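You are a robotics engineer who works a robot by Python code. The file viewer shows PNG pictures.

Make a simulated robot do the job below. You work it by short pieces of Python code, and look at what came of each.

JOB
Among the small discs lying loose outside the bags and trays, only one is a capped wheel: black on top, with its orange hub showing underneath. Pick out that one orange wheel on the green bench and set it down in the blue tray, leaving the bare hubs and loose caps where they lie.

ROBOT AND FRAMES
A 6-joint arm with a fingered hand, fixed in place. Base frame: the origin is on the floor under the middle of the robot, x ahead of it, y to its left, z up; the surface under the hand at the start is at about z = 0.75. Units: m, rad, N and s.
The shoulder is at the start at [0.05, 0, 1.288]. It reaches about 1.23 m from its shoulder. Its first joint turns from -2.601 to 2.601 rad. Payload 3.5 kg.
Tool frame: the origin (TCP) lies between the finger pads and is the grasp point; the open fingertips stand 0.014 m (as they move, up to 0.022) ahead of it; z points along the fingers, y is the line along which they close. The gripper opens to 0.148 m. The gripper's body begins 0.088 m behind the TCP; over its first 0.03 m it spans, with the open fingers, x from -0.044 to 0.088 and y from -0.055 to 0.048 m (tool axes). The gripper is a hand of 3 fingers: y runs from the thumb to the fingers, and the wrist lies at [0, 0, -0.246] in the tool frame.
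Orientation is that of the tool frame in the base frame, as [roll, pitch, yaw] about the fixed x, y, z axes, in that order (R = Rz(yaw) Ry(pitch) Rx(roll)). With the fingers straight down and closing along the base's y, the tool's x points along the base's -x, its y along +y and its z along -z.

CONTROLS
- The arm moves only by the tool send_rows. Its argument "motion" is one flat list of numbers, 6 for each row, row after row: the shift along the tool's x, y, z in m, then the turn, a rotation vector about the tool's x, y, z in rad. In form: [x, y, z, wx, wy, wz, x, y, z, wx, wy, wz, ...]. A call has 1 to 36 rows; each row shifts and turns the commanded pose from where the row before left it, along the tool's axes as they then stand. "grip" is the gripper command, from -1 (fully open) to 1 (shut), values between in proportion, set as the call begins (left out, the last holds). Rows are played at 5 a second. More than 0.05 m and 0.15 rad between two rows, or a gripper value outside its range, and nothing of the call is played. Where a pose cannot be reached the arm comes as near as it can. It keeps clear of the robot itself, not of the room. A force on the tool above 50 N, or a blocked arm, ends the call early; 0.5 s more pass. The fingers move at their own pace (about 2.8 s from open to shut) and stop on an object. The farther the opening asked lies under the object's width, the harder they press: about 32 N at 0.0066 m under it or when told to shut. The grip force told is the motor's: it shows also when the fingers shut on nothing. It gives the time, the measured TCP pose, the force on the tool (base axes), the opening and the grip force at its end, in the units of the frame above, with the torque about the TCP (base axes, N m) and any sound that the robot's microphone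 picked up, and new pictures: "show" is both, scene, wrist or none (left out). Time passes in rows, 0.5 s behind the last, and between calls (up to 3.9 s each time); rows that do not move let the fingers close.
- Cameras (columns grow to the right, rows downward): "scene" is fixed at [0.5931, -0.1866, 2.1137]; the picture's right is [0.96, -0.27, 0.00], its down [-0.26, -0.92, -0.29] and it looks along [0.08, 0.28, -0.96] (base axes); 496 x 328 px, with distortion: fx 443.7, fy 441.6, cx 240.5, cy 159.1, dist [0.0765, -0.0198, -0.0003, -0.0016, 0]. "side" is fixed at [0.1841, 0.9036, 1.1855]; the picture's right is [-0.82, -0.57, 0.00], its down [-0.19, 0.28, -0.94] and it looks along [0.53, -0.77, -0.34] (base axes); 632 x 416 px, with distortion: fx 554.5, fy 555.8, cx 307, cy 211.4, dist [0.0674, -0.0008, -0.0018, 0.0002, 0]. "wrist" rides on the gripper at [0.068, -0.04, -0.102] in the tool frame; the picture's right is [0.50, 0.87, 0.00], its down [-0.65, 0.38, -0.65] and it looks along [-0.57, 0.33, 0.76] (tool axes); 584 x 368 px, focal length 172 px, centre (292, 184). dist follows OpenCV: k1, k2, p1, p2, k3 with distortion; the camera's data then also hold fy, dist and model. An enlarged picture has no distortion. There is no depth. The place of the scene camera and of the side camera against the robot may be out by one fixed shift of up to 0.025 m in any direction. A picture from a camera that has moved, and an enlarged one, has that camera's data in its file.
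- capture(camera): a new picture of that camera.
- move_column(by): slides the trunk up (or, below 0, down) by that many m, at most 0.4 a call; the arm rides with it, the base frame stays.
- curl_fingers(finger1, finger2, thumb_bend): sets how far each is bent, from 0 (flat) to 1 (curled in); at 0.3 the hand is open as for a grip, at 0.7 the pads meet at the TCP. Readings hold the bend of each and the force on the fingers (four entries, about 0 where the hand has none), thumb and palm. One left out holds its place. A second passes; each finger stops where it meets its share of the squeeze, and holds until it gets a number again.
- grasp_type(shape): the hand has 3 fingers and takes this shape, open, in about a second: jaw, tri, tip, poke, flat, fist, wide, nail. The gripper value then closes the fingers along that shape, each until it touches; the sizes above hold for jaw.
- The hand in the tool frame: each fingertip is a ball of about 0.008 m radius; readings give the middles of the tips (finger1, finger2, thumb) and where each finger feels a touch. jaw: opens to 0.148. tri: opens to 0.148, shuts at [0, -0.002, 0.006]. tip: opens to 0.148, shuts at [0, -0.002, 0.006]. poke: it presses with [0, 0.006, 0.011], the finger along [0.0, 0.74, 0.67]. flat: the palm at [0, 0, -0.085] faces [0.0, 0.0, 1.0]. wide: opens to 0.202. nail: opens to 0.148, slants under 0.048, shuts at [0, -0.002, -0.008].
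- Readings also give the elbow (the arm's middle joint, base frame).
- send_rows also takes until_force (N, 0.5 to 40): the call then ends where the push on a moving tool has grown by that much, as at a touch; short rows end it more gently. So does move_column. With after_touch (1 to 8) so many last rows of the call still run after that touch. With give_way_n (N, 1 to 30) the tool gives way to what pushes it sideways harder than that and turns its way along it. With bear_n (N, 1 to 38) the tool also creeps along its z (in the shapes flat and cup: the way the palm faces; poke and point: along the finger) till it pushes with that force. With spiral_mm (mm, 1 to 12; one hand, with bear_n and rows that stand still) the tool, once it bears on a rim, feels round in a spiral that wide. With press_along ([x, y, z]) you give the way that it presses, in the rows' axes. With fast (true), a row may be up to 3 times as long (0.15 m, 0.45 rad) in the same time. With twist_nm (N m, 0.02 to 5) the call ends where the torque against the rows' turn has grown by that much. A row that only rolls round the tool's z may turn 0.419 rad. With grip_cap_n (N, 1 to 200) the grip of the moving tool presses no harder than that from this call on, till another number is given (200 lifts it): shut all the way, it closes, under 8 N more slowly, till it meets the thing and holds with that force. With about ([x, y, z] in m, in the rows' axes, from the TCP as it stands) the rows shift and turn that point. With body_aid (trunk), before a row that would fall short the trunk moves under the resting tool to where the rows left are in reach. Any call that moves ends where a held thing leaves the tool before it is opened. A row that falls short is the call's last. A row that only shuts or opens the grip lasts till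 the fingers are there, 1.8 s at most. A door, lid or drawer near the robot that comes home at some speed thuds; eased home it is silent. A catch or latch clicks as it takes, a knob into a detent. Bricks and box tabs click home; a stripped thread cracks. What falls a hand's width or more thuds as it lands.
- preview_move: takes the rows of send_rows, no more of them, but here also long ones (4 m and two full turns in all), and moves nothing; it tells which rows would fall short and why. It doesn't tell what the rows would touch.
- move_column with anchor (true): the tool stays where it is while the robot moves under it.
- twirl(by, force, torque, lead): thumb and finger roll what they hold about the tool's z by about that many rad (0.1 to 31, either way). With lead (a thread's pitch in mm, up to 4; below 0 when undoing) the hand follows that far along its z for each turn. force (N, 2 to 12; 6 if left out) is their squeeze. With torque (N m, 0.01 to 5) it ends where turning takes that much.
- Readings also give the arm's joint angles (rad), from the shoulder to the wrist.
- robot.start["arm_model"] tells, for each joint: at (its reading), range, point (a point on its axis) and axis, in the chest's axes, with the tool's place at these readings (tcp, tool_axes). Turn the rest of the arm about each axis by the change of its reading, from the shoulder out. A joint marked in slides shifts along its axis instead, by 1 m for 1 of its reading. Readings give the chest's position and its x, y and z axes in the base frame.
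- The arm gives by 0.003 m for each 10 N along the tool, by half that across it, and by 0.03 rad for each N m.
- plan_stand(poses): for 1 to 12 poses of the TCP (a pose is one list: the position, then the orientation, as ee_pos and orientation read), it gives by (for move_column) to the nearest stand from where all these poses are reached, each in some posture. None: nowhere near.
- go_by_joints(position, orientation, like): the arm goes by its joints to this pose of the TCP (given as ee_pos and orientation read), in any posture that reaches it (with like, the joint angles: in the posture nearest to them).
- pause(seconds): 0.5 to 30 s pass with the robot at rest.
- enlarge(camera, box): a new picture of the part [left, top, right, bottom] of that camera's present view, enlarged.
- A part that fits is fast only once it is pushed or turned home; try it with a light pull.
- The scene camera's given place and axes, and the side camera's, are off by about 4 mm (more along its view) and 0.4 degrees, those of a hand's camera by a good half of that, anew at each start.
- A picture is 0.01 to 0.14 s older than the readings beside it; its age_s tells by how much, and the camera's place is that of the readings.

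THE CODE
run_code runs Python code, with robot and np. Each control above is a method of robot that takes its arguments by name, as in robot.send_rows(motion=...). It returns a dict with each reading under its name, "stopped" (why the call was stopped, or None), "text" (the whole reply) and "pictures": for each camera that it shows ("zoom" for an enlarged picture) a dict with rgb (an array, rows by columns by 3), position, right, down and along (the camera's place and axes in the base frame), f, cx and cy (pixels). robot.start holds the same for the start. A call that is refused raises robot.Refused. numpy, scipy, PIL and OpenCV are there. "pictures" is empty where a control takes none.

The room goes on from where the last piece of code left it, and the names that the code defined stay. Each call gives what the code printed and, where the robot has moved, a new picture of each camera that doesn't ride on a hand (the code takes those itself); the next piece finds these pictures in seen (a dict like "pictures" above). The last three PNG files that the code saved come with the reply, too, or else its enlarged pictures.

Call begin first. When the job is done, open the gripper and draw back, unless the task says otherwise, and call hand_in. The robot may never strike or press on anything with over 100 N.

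Request:
begin()

```text
The code runs in /workdir/runs/start0.
time: 0.0
ee_pos: [0.639, 0.0092, 1.0424]
orientation: [-3.14, -0.002, -3.142]
ft_force: [-0.7, 0.2, -0.3]
wrist_torque: [0.0, 0.0, 0.02]
opening: 0.1479
gripper_force: 0.0
shape: jaw
bend: [0.3, 0.3, 0.3]
finger forces: [0.0, 0.0, 0.0, 0.0, 0.0, 0.1]
fingertips: [[0.0712, 0.0411, 0.0054], [-0.0714, 0.0414, 0.0064], [-0.0003, -0.0819, 0.0063]]
joint angles: [-0.016, 0.0, 0.051, 0.096, -0.002, -1.571, -1.553]
elbow: [0.5372, 0.0088, 1.287]
trunk travel left (down, up): [-0.803, 0.167]
chest position: [-0.0, 0.0005, 1.2869]
chest axes: [[1.0, -0.0002, 0.0], [0.0002, 1.0, -0.0001], [0.0, 0.0001, 1.0]]
at 0 s; pictures: scene, side
```

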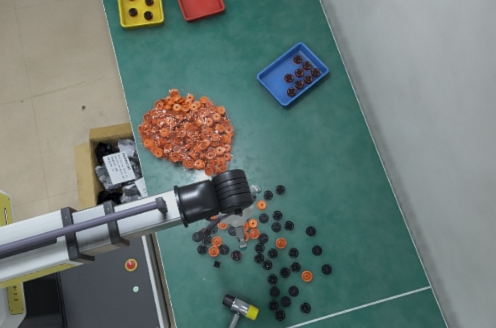

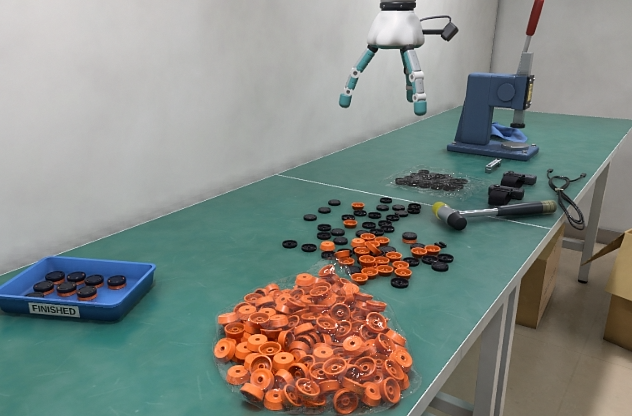

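```python
from PIL import Image
def save(p,name,s=1):
    im=Image.fromarray(p['rgb'].astype(np.uint8))
    if s!=1: im=im.resize((int(im.width*s),int(im.height*s)),Image.LANCZOS)
    im.save(name)
print(robot.start.keys())
print(robot.start['arm_model'])
z1=robot.enlarge(camera='side',box=[275,185,465,305])['pictures']['zoom']
print({k:(v if k!='rgb' else v.shape) for k,v in z1.items()})
save(z1,'a.png')
z2=robot.enlarge(camera='scene',box=[180,175,350,328])['pictures']['zoom']
save(z2,'b.png')
w=robot.capture(camera='wrist')['pictures']['wrist']
print({k:(v if k!='rgb' else v.shape) for k,v in w.items()})
save(w,'c.png',2)
```

```text
dict_keys(['stopped', 'text', 'time', 'ee_pos', 'orientation', 'ft_force', 'wrist_torque', 'opening', 'gripper_force', 'shape', 'bend', 'finger forces', 'fingertips', 'joint angles', 'elbow', 'trunk travel left (down, up)', 'chest position', 'chest axes', 'pictures', 'arm_model'])
{'at': [-0.01606, 0.0, 0.05131, 0.09599, -0.00105, -1.56992, -1.55369], 'range': [[-2.56563, 2.56563], [0.0, 0.0], [0.0, 0.27925], [0.0, 0.27925], [-2.86234, 2.86234], [-2.00713, 2.00713], [-3.00197, 3.00197]], 'point': [[0.05, -0.0001, -0.1099], [0.05, -0.0001, 0.0001], [0.4213, 0.0059, 0.0001], [0.5373, 0.0078, 0.0001], [0.5373, 0.0078, 0.0001], [0.6373, 0.0094, 0.0001], [0.6373, 0.0093, -0.0649]], 'axis': [[0.0, 0.0001, -1.0], [0.0, 0.0, 0.0], [0.9999, 0.0161, 0.0], [0.9999, 0.0161, 0.0], [0.9999, 0.0161, 0.0], [0.0161, -0.9999, 0.0009], [0.0009, -0.0009, -1.0]], 'slides': [False, False, True, True, False, False, False], 'tcp': [0.6375, 0.0092, -0.2456], 'tool_axes': [[-1.0, 0.0009, -0.0009], [0.0009, 1.0, -0.0009], [0.0009, -0.0009, -1.0]]}
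{'position': array([0.1841, 0.9036, 1.1855]), 'right': array([-0.8232, -0.5678,  0.    ]), 'down': array([-0.1947,  0.2823, -0.9394]), 'along': array([ 0.5333, -0.7733, -0.3429]), 'f': 1853.5, 'cx': 106.7, 'cy': 95.5, 'age_s': 0.128, 'rgb': (415, 632, 3)}
{'position': array([ 0.5693, -0.0293,  1.1448]), 'right': array([-0.4982,  0.8671, -0.0019]), 'down': array([0.6545, 0.3775, 0.655 ]), 'along': array([ 0.5687,  0.325 , -0.7556]), 'f': 171.8, 'cx': 292.0, 'cy': 184.0, 'age_s': 0.029, 'rgb': (368, 584, 3)}
at 0 s; pictures: a.png, b.png, c.png
```

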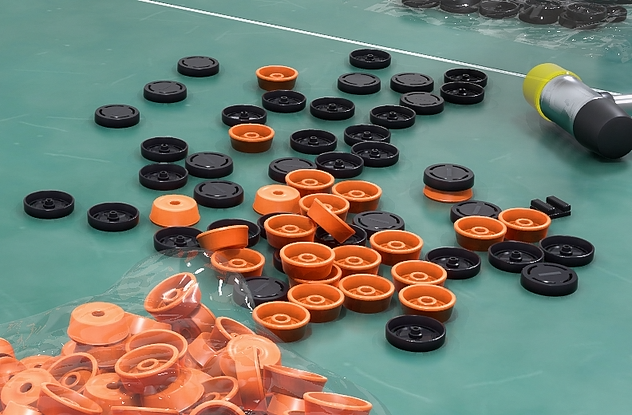

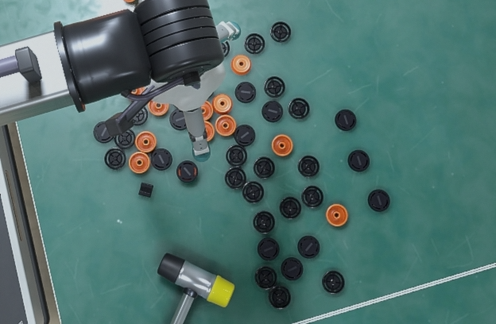

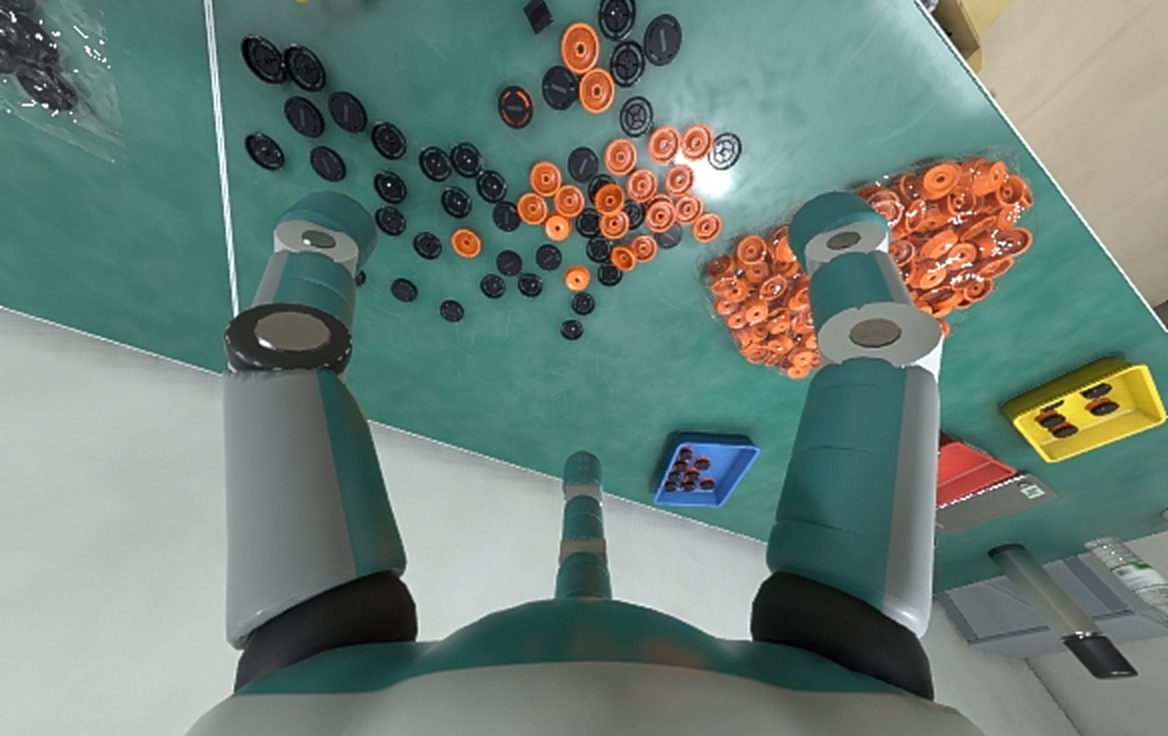

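```python
import cv2
from scipy.spatial.transform import Rotation as Rot
def ray(p,u,v):
    if 'dist' in p and p['dist'] is not None:
        K=np.array([[p['f'],0,p['cx']],[0,p.get('fy',p['f']),p['cy']],[0,0,1]])
        x,y=cv2.undistortPoints(np.array([[[u,v]]],float),K,np.array(p['dist'],float))[0,0]
    else:
        x=(u-p['cx'])/p['f']; y=(v-p['cy'])/p['f']
    d=np.array(p['along'])+x*np.array(p['right'])+y*np.array(p['down'])
    return np.array(p['position']),d/np.linalg.norm(d)
def onz(p,u,v,z):
    o,d=ray(p,u,v); return o+d*(z-o[2])/d[2]
def tri(rs):
    A=np.zeros((3,3));b=np.zeros(3)
    for o,d in rs:
        M=np.eye(3)-np.outer(d,d);A+=M;b+=M@o
    X=np.linalg.solve(A,b)
    return X,[np.linalg.norm((np.eye(3)-np.outer(d,d))@(X-o)) for o,d in rs]
def proj(p,X):
    q=np.array(X)-p['position']; z=q@p['along']
    return np.array([p['cx']+p['f']*(q@p['right'])/z,p['cy']+p['f']*(q@p['down'])/z])
print(tri([ray(z1,449,172),ray(z2,187,171),ray(w,258,53.3)]))
for z in (0.75,0.765): print(onz(z1,449,172,z),onz(z2,187,171,z),onz(w,258,53.3,z))
z3=robot.enlarge(camera='side',box=[380,215,440,265])['pictures']['zoom'];save(z3,'a.png')
z4=robot.enlarge(camera='wrist',box=[215,0,335,85])['pictures']['zoom'];save(z4,'b.png')
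z5=robot.enlarge(camera='scene',box=[240,30,350,115])['pictures']['zoom'];save(z5,'c.png')
```

```text
(array([ 0.61305853, -0.07764561,  0.75247571]), [np.float64(0.00578843874024646), np.float64(0.005777689685034025), np.float64(0.011276654317189095)])
[ 0.6099758  -0.08511375  0.75      ] [ 0.60924591 -0.08178703  0.75      ] [ 0.62264429 -0.0714383   0.75      ]
[ 0.59530729 -0.05105932  0.765     ] [ 0.60906832 -0.08293992  0.765     ] [ 0.62061754 -0.0698373   0.765     ]
at 0 s; pictures: a.png, b.png, c.png
```

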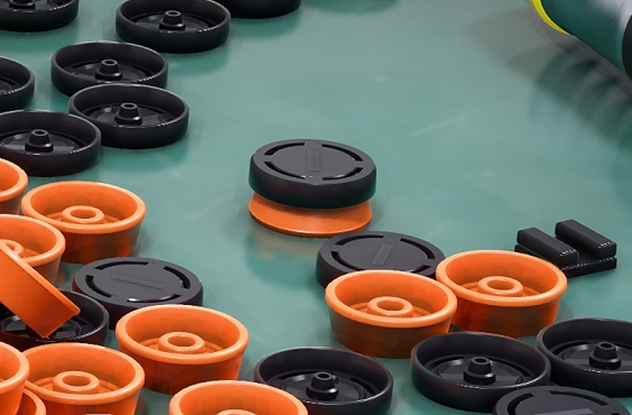

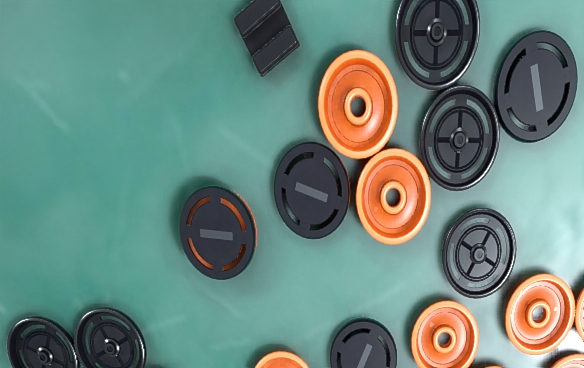

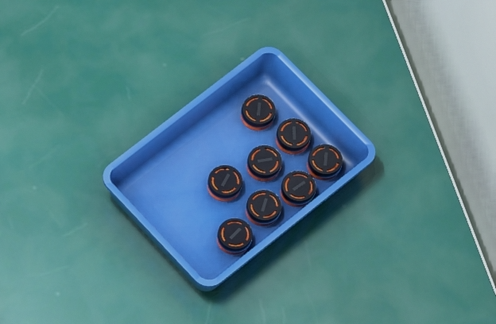

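```python
state={'r':robot.start}
def Rof(r): return Rot.from_euler('xyz',r['orientation'])
def Rdown(yaw): # yaw 0 = start orientation
    return Rot.from_euler('z',yaw)*Rot.from_matrix(np.diag([-1.,1,-1]))
def rows_to(p,R=None,step=0.03,astep=0.1,r=None):
    r=r or state['r']
    p0=np.array(r['ee_pos']);R0=Rof(r)
    if R is None: R=R0
    rv=(R0.inv()*R).as_rotvec(); d=np.array(p)-p0
    n=max(1,int(np.ceil(max(np.linalg.norm(d)/step,np.linalg.norm(rv)/astep))))
    m=[]
    for i in range(n):
        Ri=R0*Rot.from_rotvec(rv*i/n)
        m+=list(Ri.inv().apply(d/n))+list(rv/n)
    return [float(x) for x in m]
def brief(r):
    for k in ('stopped','ee_pos','orientation','ft_force','opening','gripper_force','fingertips','finger forces'):
        print(' ',k,r.get(k),end=';')
    print()
def go(p,R=None,step=0.03,astep=0.1,quiet=False,**kw):
    r=robot.send_rows(motion=rows_to(p,R,step,astep),**kw); state['r']=r
    if not quiet: brief(r)
    return r
def cap(): return robot.capture(camera='wrist')['pictures']['wrist']
views=[]
r=go([0.62,-0.07,0.95],Rdown(0)); print(r['text'])
views.append(cap()); save(views[-1],'a.png',2)
r=go([0.62,-0.07,0.87],Rdown(0))
views.append(cap()); save(views[-1],'b.png',2)
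```

```text
stopped None;  ee_pos [0.6376, 0.0077, 1.0426];  orientation [-3.14, -0.002, -3.14];  ft_force [-0.2, 0.6, 0.3];  opening 0.1479;  gripper_force 0.2;  fingertips [[0.0712, 0.0411, 0.0054], [-0.0714, 0.0414, 0.0064], [-0.0003, -0.0819, 0.0063]];  finger forces [0.0, 0.0, 0.0, 0.0, 0.0, 0.0];
time: 0.5
ee_pos: [0.6376, 0.0077, 1.0426]
orientation: [-3.14, -0.002, -3.14]
ft_force: [-0.2, 0.6, 0.3]
wrist_torque: [-0.02, -0.02, -0.03]
opening: 0.1479
gripper_force: 0.2
shape: jaw
bend: [0.3, 0.3, 0.3]
finger forces: [0.0, 0.0, 0.0, 0.0, 0.0, 0.0]
fingertips: [[0.0712, 0.0411, 0.0054], [-0.0714, 0.0414, 0.0064], [-0.0003, -0.0819, 0.0063]]
joint angles: [-0.014, 0.0, 0.051, 0.096, -0.002, -1.571, -1.555]
elbow: [0.5375, 0.0076, 1.2899]
out of reach, approached as far as the arm can: row 1 (row 1: the arm can't take that pose from this posture; short by 0.024 m and 0.0 rad)
joints allow a turn about the tool's z of: [4.538, -1.396]
trunk travel left (down, up): [-0.803, 0.167]
chest position: [-0.0, 0.0004, 1.2869]
chest axes: [[1.0, 0.0, 0.0], [0.0, 1.0, 0.0], [0.0, 0.0, 1.0]]
  stopped None;  ee_pos [0.6376, 0.0078, 1.0426];  orientation [-3.14, -0.002, -3.14];  ft_force [-0.4, -1.1, 0.7];  opening 0.1479;  gripper_force 0.1;  fingertips [[0.0712, 0.0411, 0.0054], [-0.0714, 0.0414, 0.0064], [-0.0003, -0.0819, 0.0063]];  finger forces [0.0, 0.1, 0.0, 0.0, 0.0, 0.0];
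at 1 s; pictures: scene, side, a.png, b.png
```

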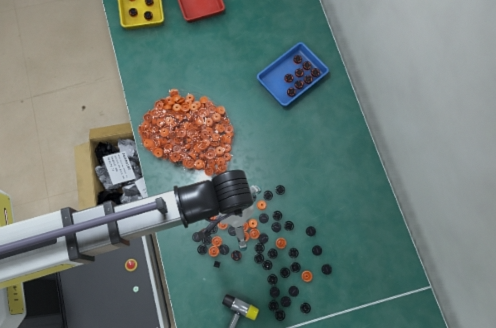

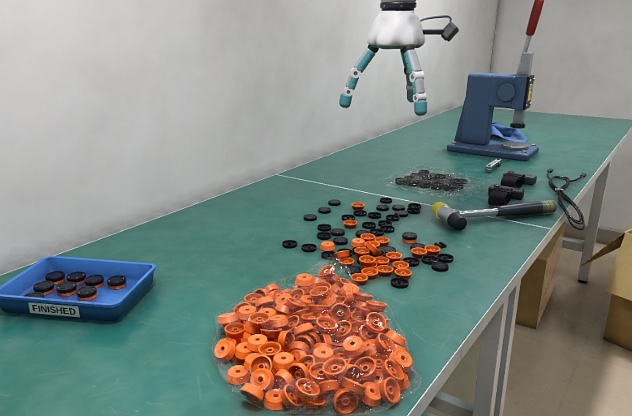

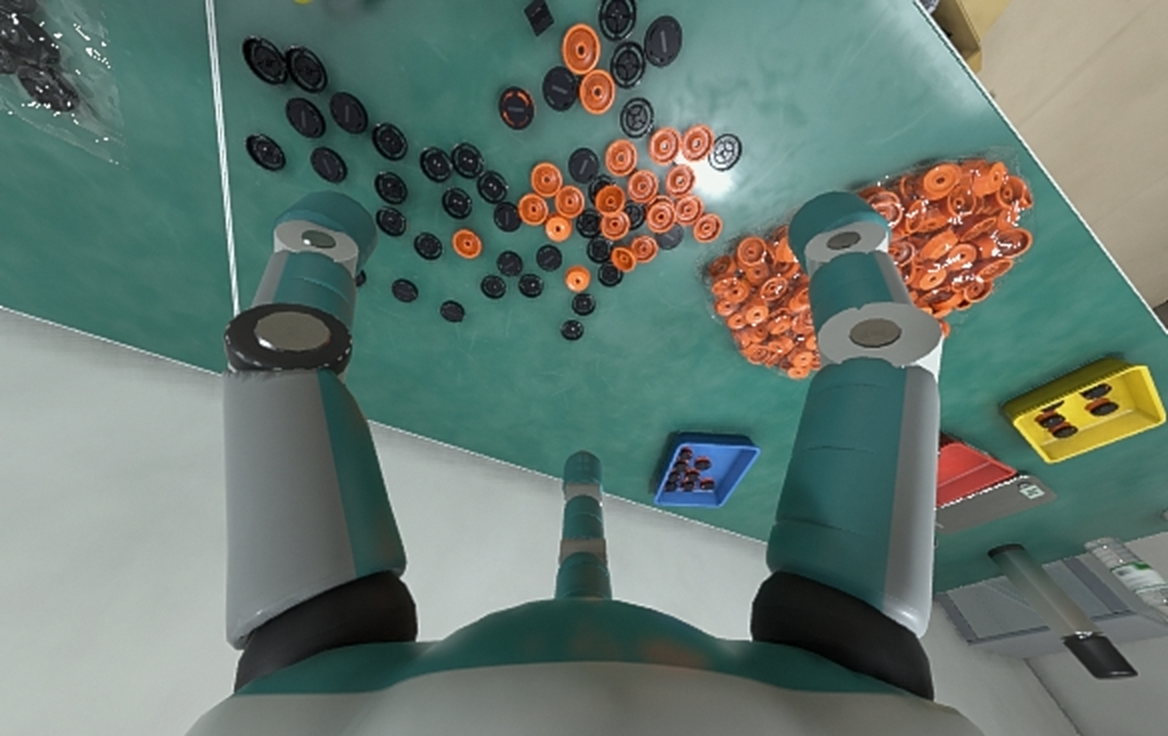

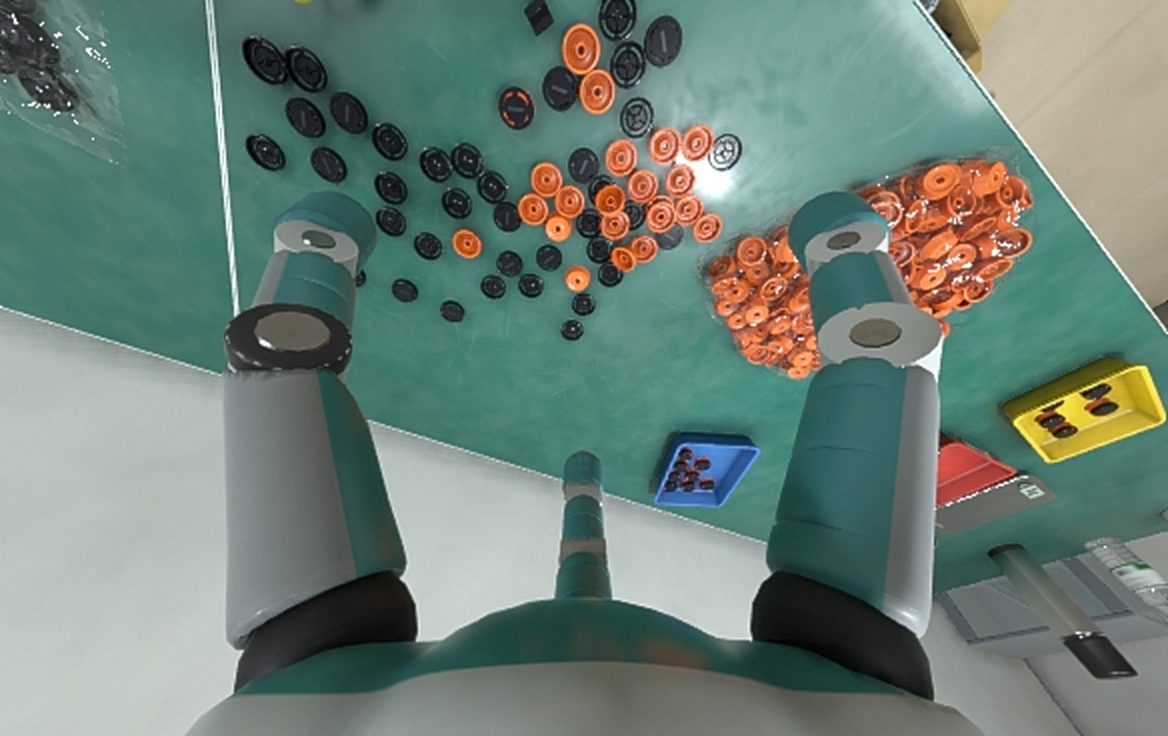

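```python
def col(by,quiet=False,**kw):
    r=robot.move_column(by=float(by),**kw); state['r']=r
    if not quiet: brief(r)
    return r
def goxy(x,y,R=None,**kw):
    return go([x,y,state['r']['ee_pos'][2]],R,**kw)
views=[]
r=goxy(0.62,-0.07,Rdown(0)); print(r['text'])
r=col(-0.10)
views.append(cap()); save(views[-1],'a.png',2)
r=col(-0.08); print(r['text'])
views.append(cap()); save(views[-1],'b.png',2)
```

```text
stopped None;  ee_pos [0.6201, -0.0717, 1.0429];  orientation [3.141, 0.0, -3.142];  ft_force [0.1, 0.7, 0.2];  opening 0.1479;  gripper_force 0.1;  fingertips [[0.0712, 0.0411, 0.0054], [-0.0714, 0.0414, 0.0064], [-0.0003, -0.0819, 0.0063]];  finger forces [0.1, 0.1, 0.0, 0.0, 0.1, 0.1];
time: 1.9
ee_pos: [0.6201, -0.0717, 1.0429]
orientation: [3.141, 0.0, -3.142]
ft_force: [0.1, 0.7, 0.2]
wrist_torque: [-0.01, -0.01, -0.01]
opening: 0.1479
gripper_force: 0.1
shape: jaw
bend: [0.3, 0.3, 0.3]
finger forces: [0.1, 0.1, 0.0, 0.0, 0.1, 0.1]
fingertips: [[0.0712, 0.0411, 0.0054], [-0.0714, 0.0414, 0.0064], [-0.0003, -0.0819, 0.0063]]
joint angles: [0.124, 0.0, 0.045, 0.089, 0.0, -1.569, -1.693]
elbow: [0.5181, -0.0605, 1.2914]
joints allow a turn about the tool's z of: [4.712, -1.222]
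trunk travel left (down, up): [-0.803, 0.167]
chest position: [-0.0, 0.0005, 1.2869]
chest axes: [[1.0, 0.0, 0.0], [0.0, 1.0, -0.0001], [0.0, 0.0001, 1.0]]
  stopped None;  ee_pos [0.6194, -0.0704, 0.9426];  orientation [-3.14, -0.002, -3.142];  ft_force [-0.4, 0.0, -0.1];  opening 0.1479;  gripper_force 0.1;  fingertips [[0.0712, 0.0411, 0.0054], [-0.0714, 0.0414, 0.0064], [-0.0003, -0.0819, 0.0063]];  finger forces [0.0, 0.0, 0.1, 0.1, 0.0, 0.0];
  stopped None;  ee_pos [0.6204, -0.0706, 0.8621];  orientation [3.141, -0.002, -3.142];  ft_force [1.0, 0.1, 0.2];  opening 0.1479;  gripper_force 0.0;  fingertips [[0.0712, 0.0411, 0.0054], [-0.0714, 0.0414, 0.0064], [-0.0003, -0.0819, 0.0063]];  finger forces [0.0, 0.0, 0.0, 0.1, 0.1, 0.1];
time: 4.9
ee_pos: [0.6204, -0.0706, 0.8621]
orientation: [3.141, -0.002, -3.142]
ft_force: [1.0, 0.1, 0.2]
wrist_torque: [0.0, 0.0, 0.01]
opening: 0.1479
gripper_force: 0.0
shape: jaw
bend: [0.3, 0.3, 0.3]
finger forces: [0.0, 0.0, 0.0, 0.1, 0.1, 0.1]
fingertips: [[0.0712, 0.0411, 0.0054], [-0.0714, 0.0414, 0.0064], [-0.0003, -0.0819, 0.0063]]
joint angles: [0.124, 0.0, 0.045, 0.089, 0.0, -1.569, -1.693]
elbow: [0.5208, -0.0584, 1.107]
trunk travel left (down, up): [-0.623, 0.347]
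chest position: [0.0001, -0.0006, 1.1075]
chest axes: [[1.0, 0.0, -0.0001], [0.0, 1.0, -0.0001], [0.0001, 0.0001, 1.0]]
at 5 s; pictures: scene, side, a.png, b.png
```

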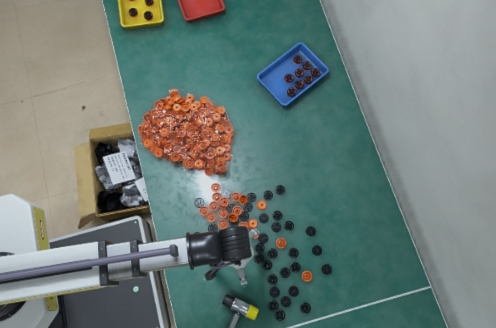

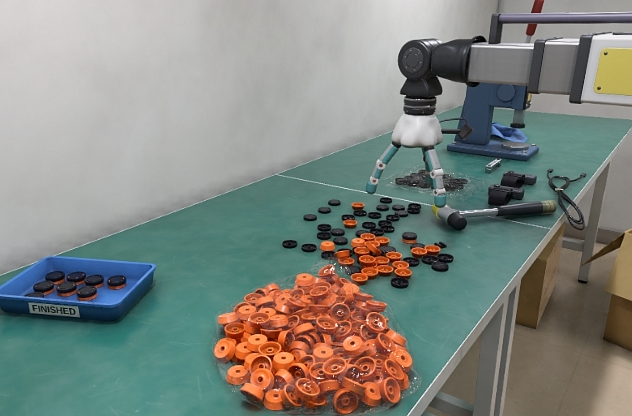

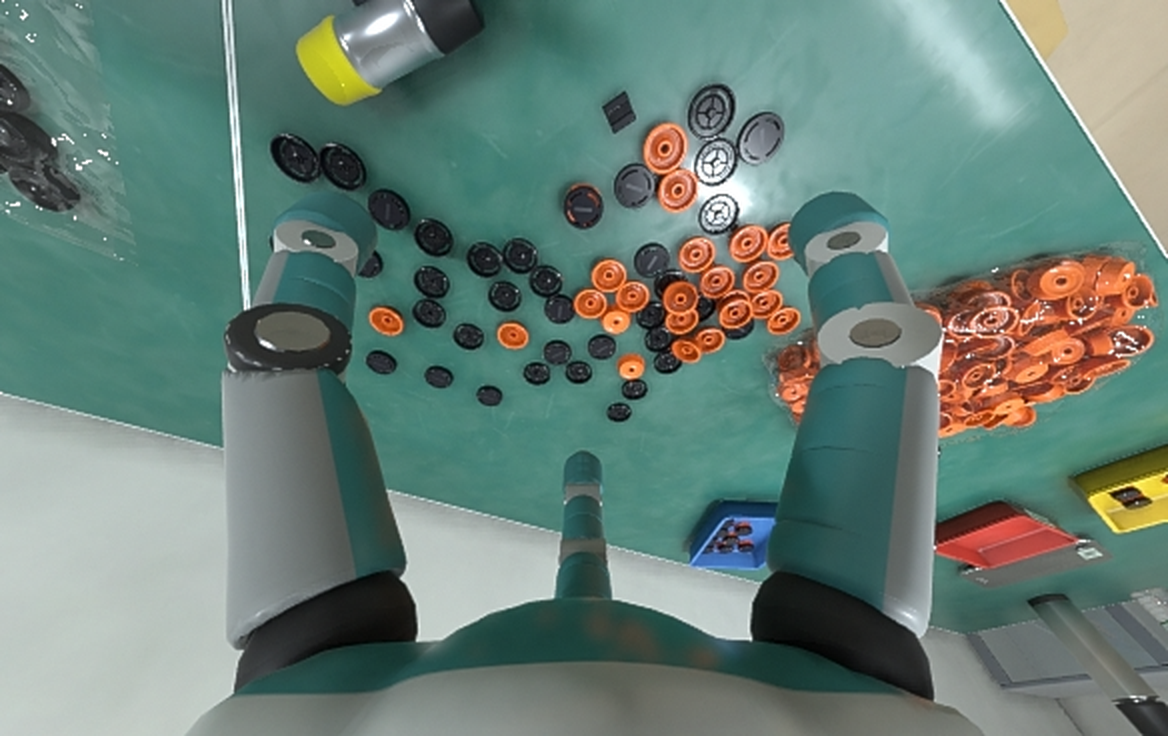

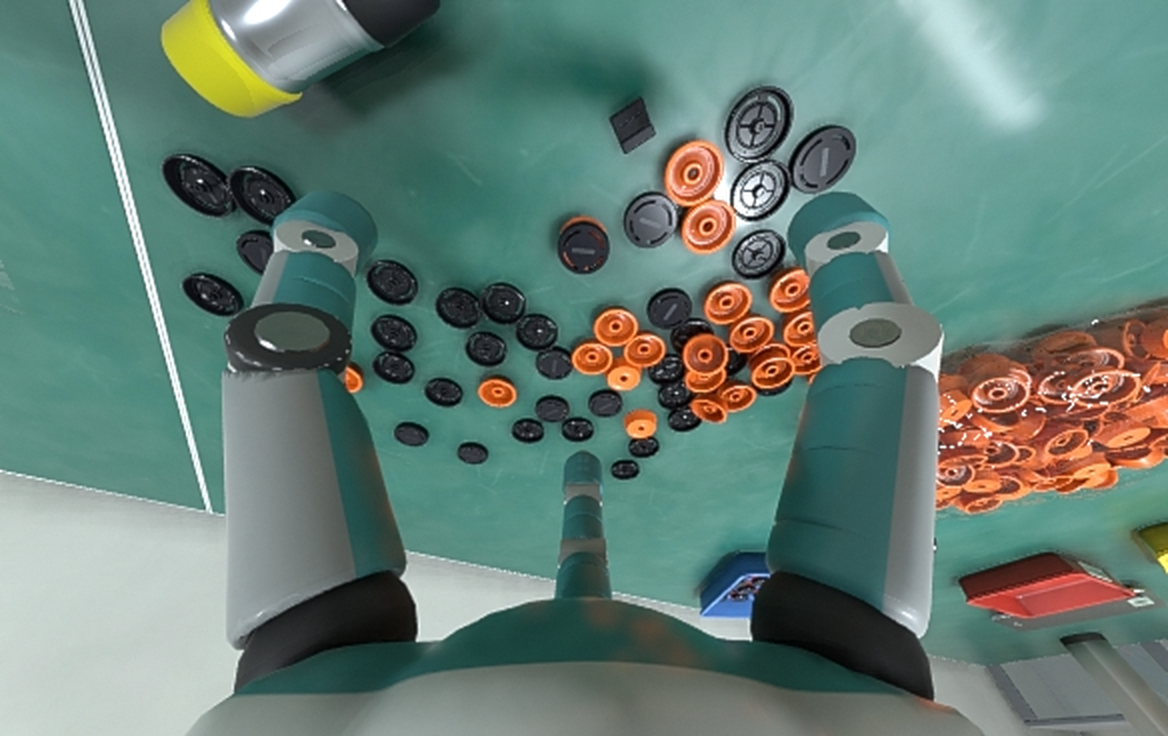

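```python
def zoom_at(X,half=40):
    p=cap(); u,v=proj(p,X)
    hw=half*584/368
    box=[int(max(0,u-hw)),int(max(0,v-half)),int(min(584,u+hw)),int(min(368,v+half))]
    return robot.enlarge(camera='wrist',box=box)['pictures']['zoom']
W=np.array([0.621,-0.07,0.765])
zs=[]
zs.append(zoom_at(W,32)); save(zs[-1],'a.png')
goxy(0.68,-0.10,Rdown(0)); robot.pause(seconds=0.5)
zs.append(zoom_at(W,32)); save(zs[-1],'b.png')
goxy(0.57,-0.09,Rdown(0)); robot.pause(seconds=0.5)
zs.append(zoom_at(W,32)); save(zs[-1],'c.png')
for z in zs: print({k:(v if k!='rgb' else v.shape) for k,v in z.items()}, proj(z,W))
```

```text
stopped None;  ee_pos [0.6776, -0.1003, 0.8626];  orientation [3.141, -0.002, -3.142];  ft_force [-0.1, 0.0, -0.2];  opening 0.1479;  gripper_force 0.0;  fingertips [[0.0712, 0.0411, 0.0054], [-0.0714, 0.0414, 0.0064], [-0.0003, -0.0819, 0.0063]];  finger forces [0.0, 0.0, 0.0, 0.1, 0.0, 0.0];
  stopped None;  ee_pos [0.6596, -0.0993, 0.8618];  orientation [-3.14, 0.0, -3.142];  ft_force [0.7, 0.7, 0.0];  opening 0.1479;  gripper_force 0.0;  fingertips [[0.0712, 0.0411, 0.0054], [-0.0714, 0.0414, 0.0064], [-0.0003, -0.0819, 0.0063]];  finger forces [0.0, 0.1, 0.0, 0.0, 0.0, 0.0];
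{'position': array([ 0.5504, -0.1095,  0.9639]), 'right': array([-5.002e-01,  8.660e-01, -5.000e-04]), 'down': array([0.6542, 0.3782, 0.655 ]), 'along': array([ 0.5674,  0.3272, -0.7557]), 'f': 988.1, 'cx': 300.6, 'cy': 523.2, 'age_s': 0.044, 'rgb': (368, 584, 3)} [295.7022134  187.07614377]
{'position': array([ 0.6089, -0.1389,  0.9643]), 'right': array([-0.498 ,  0.8672, -0.0019]), 'down': array([0.6553, 0.3777, 0.6542]), 'along': array([ 0.568 ,  0.3245, -0.7563]), 'f': 983.9, 'cx': 0.0, 'cy': 716.5, 'age_s': 0.02, 'rgb': (368, 584, 3)} [295.79610224 189.29324582]
{'position': array([ 0.5915, -0.1375,  0.9642]), 'right': array([-0.4986,  0.8669, -0.0018]), 'down': array([0.6551, 0.3781, 0.6541]), 'along': array([ 0.5678,  0.325 , -0.7564]), 'f': 988.1, 'cx': 64.9, 'cy': 632.5, 'age_s': 0.031, 'rgb': (368, 584, 3)} [295.3576875  186.62143571]
at 8 s; pictures: scene, side, a.png, b.png, c.png
```

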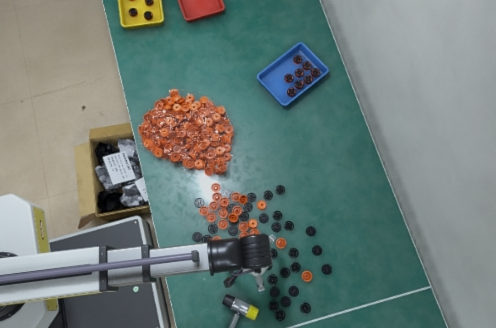

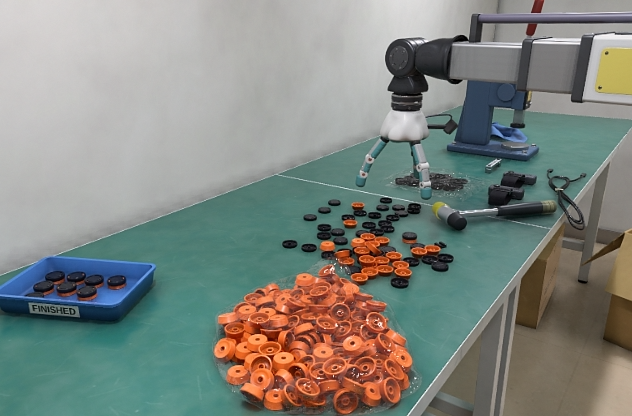

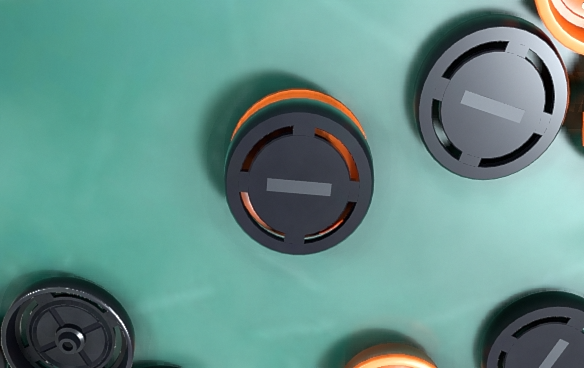

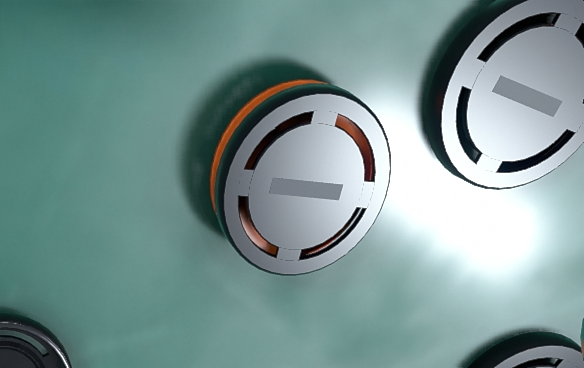

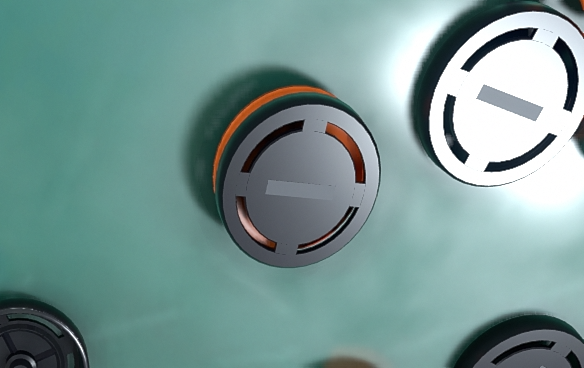

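```python
print(state['r']['text'])
rs=[ray(zs[0],299,187.5),ray(zs[1],306,188.5),ray(zs[2],301,190)]
print(tri(rs))
print(tri(rs+[ray(z4,216.5,235)]))
for zt in (0.76,0.765,0.77): print(zt,[onz(p,u,v,zt).round(4) for p,(u,v) in zip(zs+[z4],[(299,187.5),(306,188.5),(301,190),(216.5,235)])])
# neighbour cap
print(tri([ray(zs[0],492,107),ray(zs[1],527,96),ray(zs[2],510,103),ray(z4,311.5,193)]))
print(np.linalg.norm(onz(zs[0],225,185,0.767)-onz(zs[0],373,188,0.767)))
```

```text
time: 7.1
ee_pos: [0.6596, -0.0993, 0.8618]
orientation: [-3.14, 0.0, -3.142]
ft_force: [0.7, 0.7, 0.0]
wrist_torque: [0.04, -0.03, 0.0]
opening: 0.1479
gripper_force: 0.0
shape: jaw
bend: [0.3, 0.3, 0.3]
finger forces: [0.0, 0.1, 0.0, 0.0, 0.0, 0.0]
fingertips: [[0.0712, 0.0411, 0.0054], [-0.0714, 0.0414, 0.0064], [-0.0003, -0.0819, 0.0063]]
joint angles: [0.161, 0.0, 0.066, 0.11, 0.0, -1.569, -1.731]
elbow: [0.5613, -0.084, 1.109]
out of reach, approached as far as the arm can: row 1 (row 1: the arm can't take that pose from this posture; short by 0.01 m and 0.0 rad)
joints allow a turn about the tool's z of: [4.712, -1.222]
trunk travel left (down, up): [-0.623, 0.347]
chest position: [0.0001, 0.0001, 1.1081]
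chest axes: [[1.0, 0.0, -0.0002], [0.0, 1.0, 0.0], [0.0002, 0.0, 1.0]]
(array([ 0.62002209, -0.06972219,  0.76792795]), [np.float64(0.00037488379412417897), np.float64(0.00030779180355833594), np.float64(0.0005077541135765699)])
(array([ 0.62058699, -0.06958694,  0.76745562]), [np.float64(0.0007155995410380231), np.float64(0.000805211899684879), np.float64(8.202401249724949e-05), np.float64(0.001393507274023409)])
0.76 [array([ 0.6225, -0.0684,  0.76  ]), array([ 0.6202, -0.0667,  0.76  ]), array([ 0.6217, -0.0669,  0.76  ]), array([ 0.623 , -0.0705,  0.76  ])]
0.765 [array([ 0.6207, -0.0694,  0.765 ]), array([ 0.62  , -0.0685,  0.765 ]), array([ 0.621 , -0.0687,  0.765 ]), array([ 0.6223, -0.0699,  0.765 ])]
0.77 [array([ 0.619 , -0.0704,  0.77  ]), array([ 0.6197, -0.0702,  0.77  ]), array([ 0.6202, -0.0704,  0.77  ]), array([ 0.6216, -0.0694,  0.77  ])]
(array([ 0.58997303, -0.04261572,  0.75925587]), [np.float64(0.0009191934643926549), np.float64(0.0007291204783170171), np.float64(7.441950039311387e-05), np.float64(0.001476801834759955)])
0.030136081876314433
at 8 s; pictures: none, as the robot has not moved
```

```python
from scipy.ndimage import map_coordinates
def ortho(p,c,half,z,n=700):
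    xs=np.linspace(half,-half,n)
    Xg,Yg=np.meshgrid(c[0]+xs,c[1]+xs,indexing='ij')  # rows: x decreasing ; cols: y decreasing
    Q=np.stack([Xg,Yg,np.full_like(Xg,z)],-1)-p['position']
    d=Q@p['along'];u=p['cx']+p['f']*(Q@p['right'])/d;v=p['cy']+p['f']*(Q@p['down'])/d
    im=cv2.remap(p['rgb'].astype(np.uint8),u.astype(np.float32),v.astype(np.float32),cv2.INTER_CUBIC)
    def px(x,y): return (int(round((c[1]+half-y)/(2*half)*(n-1))),int(round((c[0]+half-x)/(2*half)*(n-1))))
    return np.ascontiguousarray(im),px
W=np.array([0.6203,-0.0697,0.7677])
r=goxy(W[0],W[1],Rdown(0),step=0.01); print(r['text'])
zz=zoom_at(W,80)
im,px=ortho(zz,W,0.09,0.76)
for yaw,colr in ((np.radians(48),(255,255,0)),):
    for a in (30,150,270):
        aa=np.radians(a)+yaw
        cv2.circle(im,px(W[0]+0.033*np.cos(aa),W[1]+0.033*np.sin(aa)),int(0.009/0.18*700),colr,1)
Image.fromarray(im).save('a.png')
r=robot.grasp_type(shape='tip'); state['r']=r; brief(r)
for g in (-0.2,0.1,0.3,0.5):
    r=robot.send_rows(motion=[0]*6*5,grip=g); state['r']=r; print(g,r['opening'],r['bend'],r['fingertips'],r['ee_pos'])
```

```text
stopped None;  ee_pos [0.6285, -0.0758, 0.8617];  orientation [-3.14, 0.0, -3.142];  ft_force [-0.9, -0.7, -0.2];  opening 0.1479;  gripper_force 0.0;  fingertips [[0.0712, 0.0411, 0.0054], [-0.0714, 0.0414, 0.0064], [-0.0003, -0.0819, 0.0063]];  finger forces [0.0, 0.0, 0.0, 0.1, 0.0, 0.0];
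time: 8.8
ee_pos: [0.6285, -0.0758, 0.8617]
orientation: [-3.14, 0.0, -3.142]
ft_force: [-0.9, -0.7, -0.2]
wrist_torque: [0.01, 0.01, 0.02]
opening: 0.1479
gripper_force: 0.0
shape: jaw
bend: [0.3, 0.3, 0.3]
finger forces: [0.0, 0.0, 0.0, 0.1, 0.0, 0.0]
fingertips: [[0.0712, 0.0411, 0.0054], [-0.0714, 0.0414, 0.0064], [-0.0003, -0.0819, 0.0063]]
joint angles: [0.129, 0.0, 0.051, 0.093, -0.002, -1.569, -1.698]
elbow: [0.5275, -0.0643, 1.1104]
out of reach, approached as far as the arm can: row 5 (row 5: the arm can't take that pose from this posture; short by 0.011 m and 0.0 rad)
joints allow a turn about the tool's z of: [4.712, -1.222]
trunk travel left (down, up): [-0.623, 0.347]
chest position: [-0.0, 0.0001, 1.1082]
chest axes: [[1.0, 0.0, -0.0001], [0.0, 1.0, 0.0], [0.0001, 0.0, 1.0]]
  stopped None;  ee_pos [0.6286, -0.0758, 0.8618];  orientation [-3.14, -0.002, -3.142];  ft_force [0.0, -0.1, 1.4];  opening 0.1479;  gripper_force 0.1;  fingertips [[0.0712, 0.0411, 0.0054], [-0.0714, 0.0414, 0.0064], [-0.0003, -0.0819, 0.0063]];  finger forces [0.1, 0.0, 0.1, 0.1, 0.1, 0.0];
-0.2 0.0892 [0.46, 0.46, 0.47] [[0.0444, 0.0257, 0.0065], [-0.0451, 0.0262, 0.006], [0.0001, -0.0525, 0.0056]] [0.6286, -0.0758, 0.8618]
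0.1 0.0665 [0.52, 0.52, 0.52] [[0.0363, 0.0207, 0.0057], [-0.0364, 0.0207, 0.0056], [-0.0002, -0.0415, 0.0059]] [0.6286, -0.0758, 0.8618]
0.3 0.0515 [0.56, 0.56, 0.55] [[0.0289, 0.0171, 0.0063], [-0.029, 0.0166, 0.0054], [0.0006, -0.0343, 0.0063]] [0.6286, -0.0758, 0.8618]
0.5 0.0381 [0.6, 0.6, 0.59] [[0.023, 0.0126, 0.0058], [-0.0228, 0.0127, 0.0056], [0.0002, -0.0272, 0.0059]] [0.6286, -0.0758, 0.8618]
at 17 s; pictures: scene, side, a.png
```

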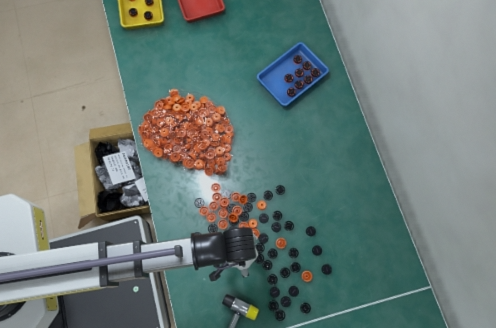

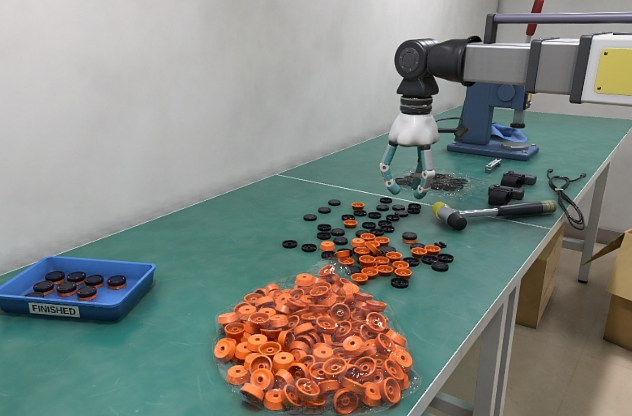

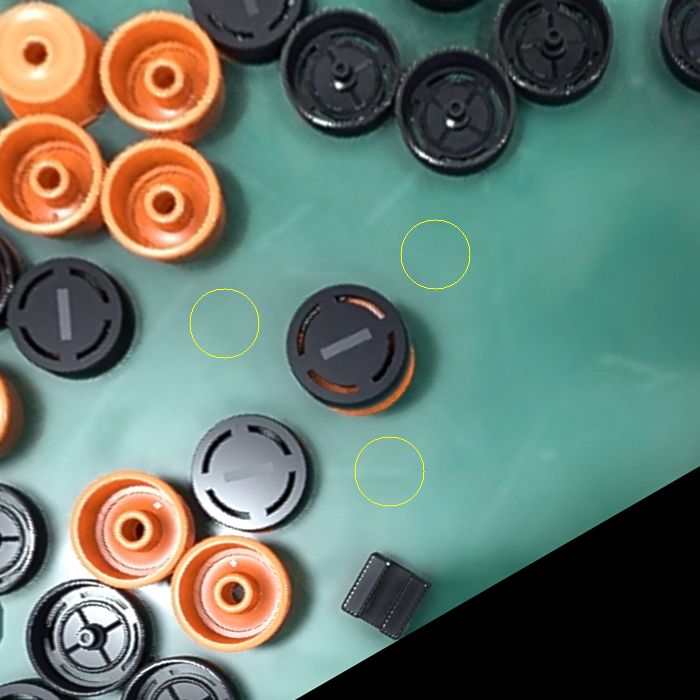

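```python
def info(r):
    for l in r['text'].split('\n'):
        if any(k in l for k in ('reach','stop','sound','short','touch','click','thud','left the')): print('   >>',l)
def goto(x,y,R,tol=0.0012,tries=5,step=0.012,**kw):
    for i in range(tries):
        r0=state['r']
        m=rows_to([x,y,r0['ee_pos'][2]],R,step,0.1)
        m=m[:34*6]+[0]*6
        r=robot.send_rows(motion=m,**kw); state['r']=r
        e=np.hypot(r['ee_pos'][0]-x,r['ee_pos'][1]-y); ea=(Rof(r).inv()*R).magnitude()
        print(i,r['ee_pos'],r['orientation'],'err %.4f %.3f'%(e,ea),r['stopped'],r['opening']); info(r)
        if r['stopped'] or (e<tol and ea<0.012): break
    return r
RG=Rdown(np.radians(48))
print(robot.preview_move(motion=rows_to([W[0],W[1],state['r']['ee_pos'][2]],RG,0.012))['text'])
r=goto(W[0],W[1],RG,grip=0.25)
print(r['text'])
zs.append(zoom_at(W,32)); save(zs[-1],'a.png'); print(proj(zs[-1],W))
save(cap(),'b.png',2)
```

```text
every row is in reach
fingertips at the last pose, as now bent (base frame): [[0.597, -0.077, 0.856], [0.628, -0.043, 0.856], [0.642, -0.086, 0.856]]
0 [0.6223, -0.0676, 0.8632] [-3.138, 0.006, -2.307] err 0.0029 0.008 None 0.0553
1 [0.6203, -0.0706, 0.8636] [3.138, 0.002, -2.299] err 0.0009 0.006 None 0.0553
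time: 20.1
ee_pos: [0.6203, -0.0706, 0.8636]
orientation: [3.138, 0.002, -2.299]
ft_force: [-0.2, 0.0, -0.3]
wrist_torque: [0.01, -0.01, 0.01]
opening: 0.0553
gripper_force: 0.1
shape: tip
bend: [0.55, 0.55, 0.55]
finger forces: [0.1, 0.0, 0.1, 0.0, 0.1, 0.1]
fingertips: [[0.0309, 0.0181, 0.0062], [-0.0313, 0.0178, 0.0059], [0.0002, -0.0366, 0.0056]]
joint angles: [0.126, 0.0, 0.047, 0.087, 0.005, -1.573, -2.539]
elbow: [0.5222, -0.0571, 1.1067]
joints allow a turn about the tool's z of: [5.411, -0.349]
trunk travel left (down, up): [-0.623, 0.347]
chest position: [-0.0, 0.0001, 1.1082]
chest axes: [[1.0, 0.0, -0.0001], [0.0, 1.0, 0.0], [0.0001, 0.0, 1.0]]
[294.54071991 185.04560277]
at 20 s; pictures: scene, side, a.png, b.png
```

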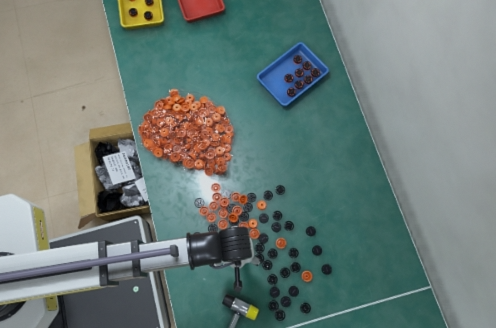

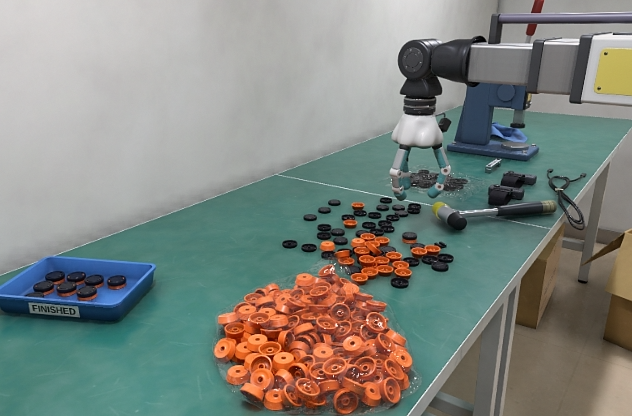

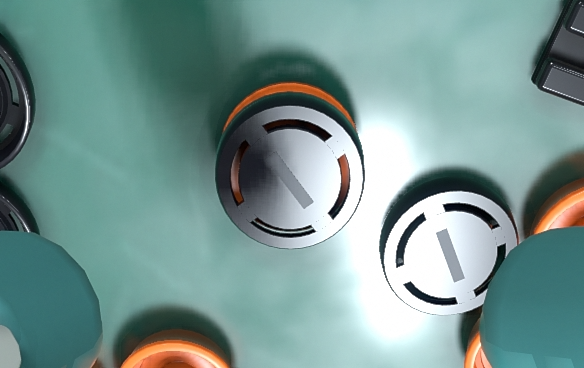

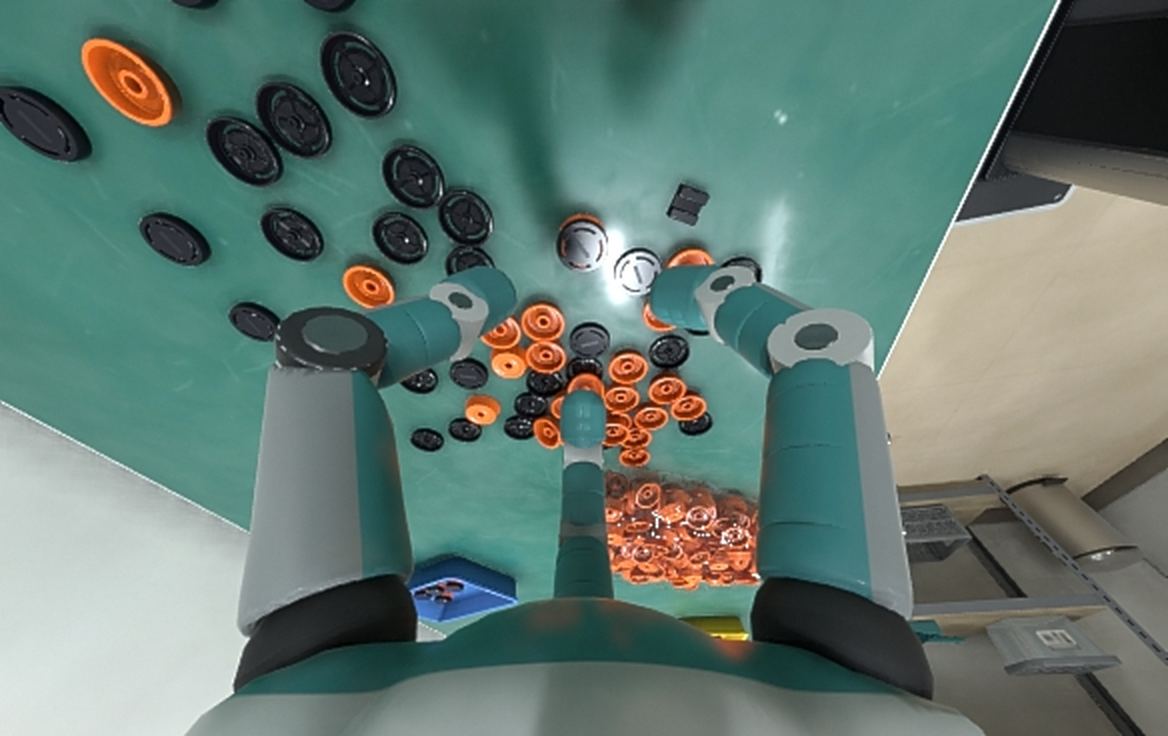

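```python
print(onz(zs[-1],290.5,180,0.7677))
print(tri(rs+[ray(zs[-1],290.5,180)]))
r=col(0.80-state['r']['ee_pos'][2],until_force=5); info(r)
zs.append(zoom_at(W,45)); save(zs[-1],'a.png'); print(proj(zs[-1],W))
save(cap(),'b.png',2)
save(robot.enlarge(camera='side',box=[360,185,460,265])['pictures']['zoom'],'c.png')
```

```text
[ 0.62088985 -0.07088715  0.7677    ]
(array([ 0.62055057, -0.06938303,  0.76592617]), [np.float64(0.000217121538768383), np.float64(0.0008551563623833139), np.float64(0.0004662156739269059), np.float64(0.000907605911661869)])
  stopped None;  ee_pos [0.6196, -0.0697, 0.7988];  orientation [3.138, 0.002, -2.299];  ft_force [-0.1, -0.7, -1.0];  opening 0.0553;  gripper_force 0.0;  fingertips [[0.0309, 0.0181, 0.0062], [-0.0313, 0.0178, 0.0059], [0.0002, -0.0366, 0.0056]];  finger forces [0.0, 0.0, 0.0, 0.0, 0.1, 0.0];
[293.82230811 186.32425397]
at 25 s; pictures: scene, side, a.png, b.png, c.png
```

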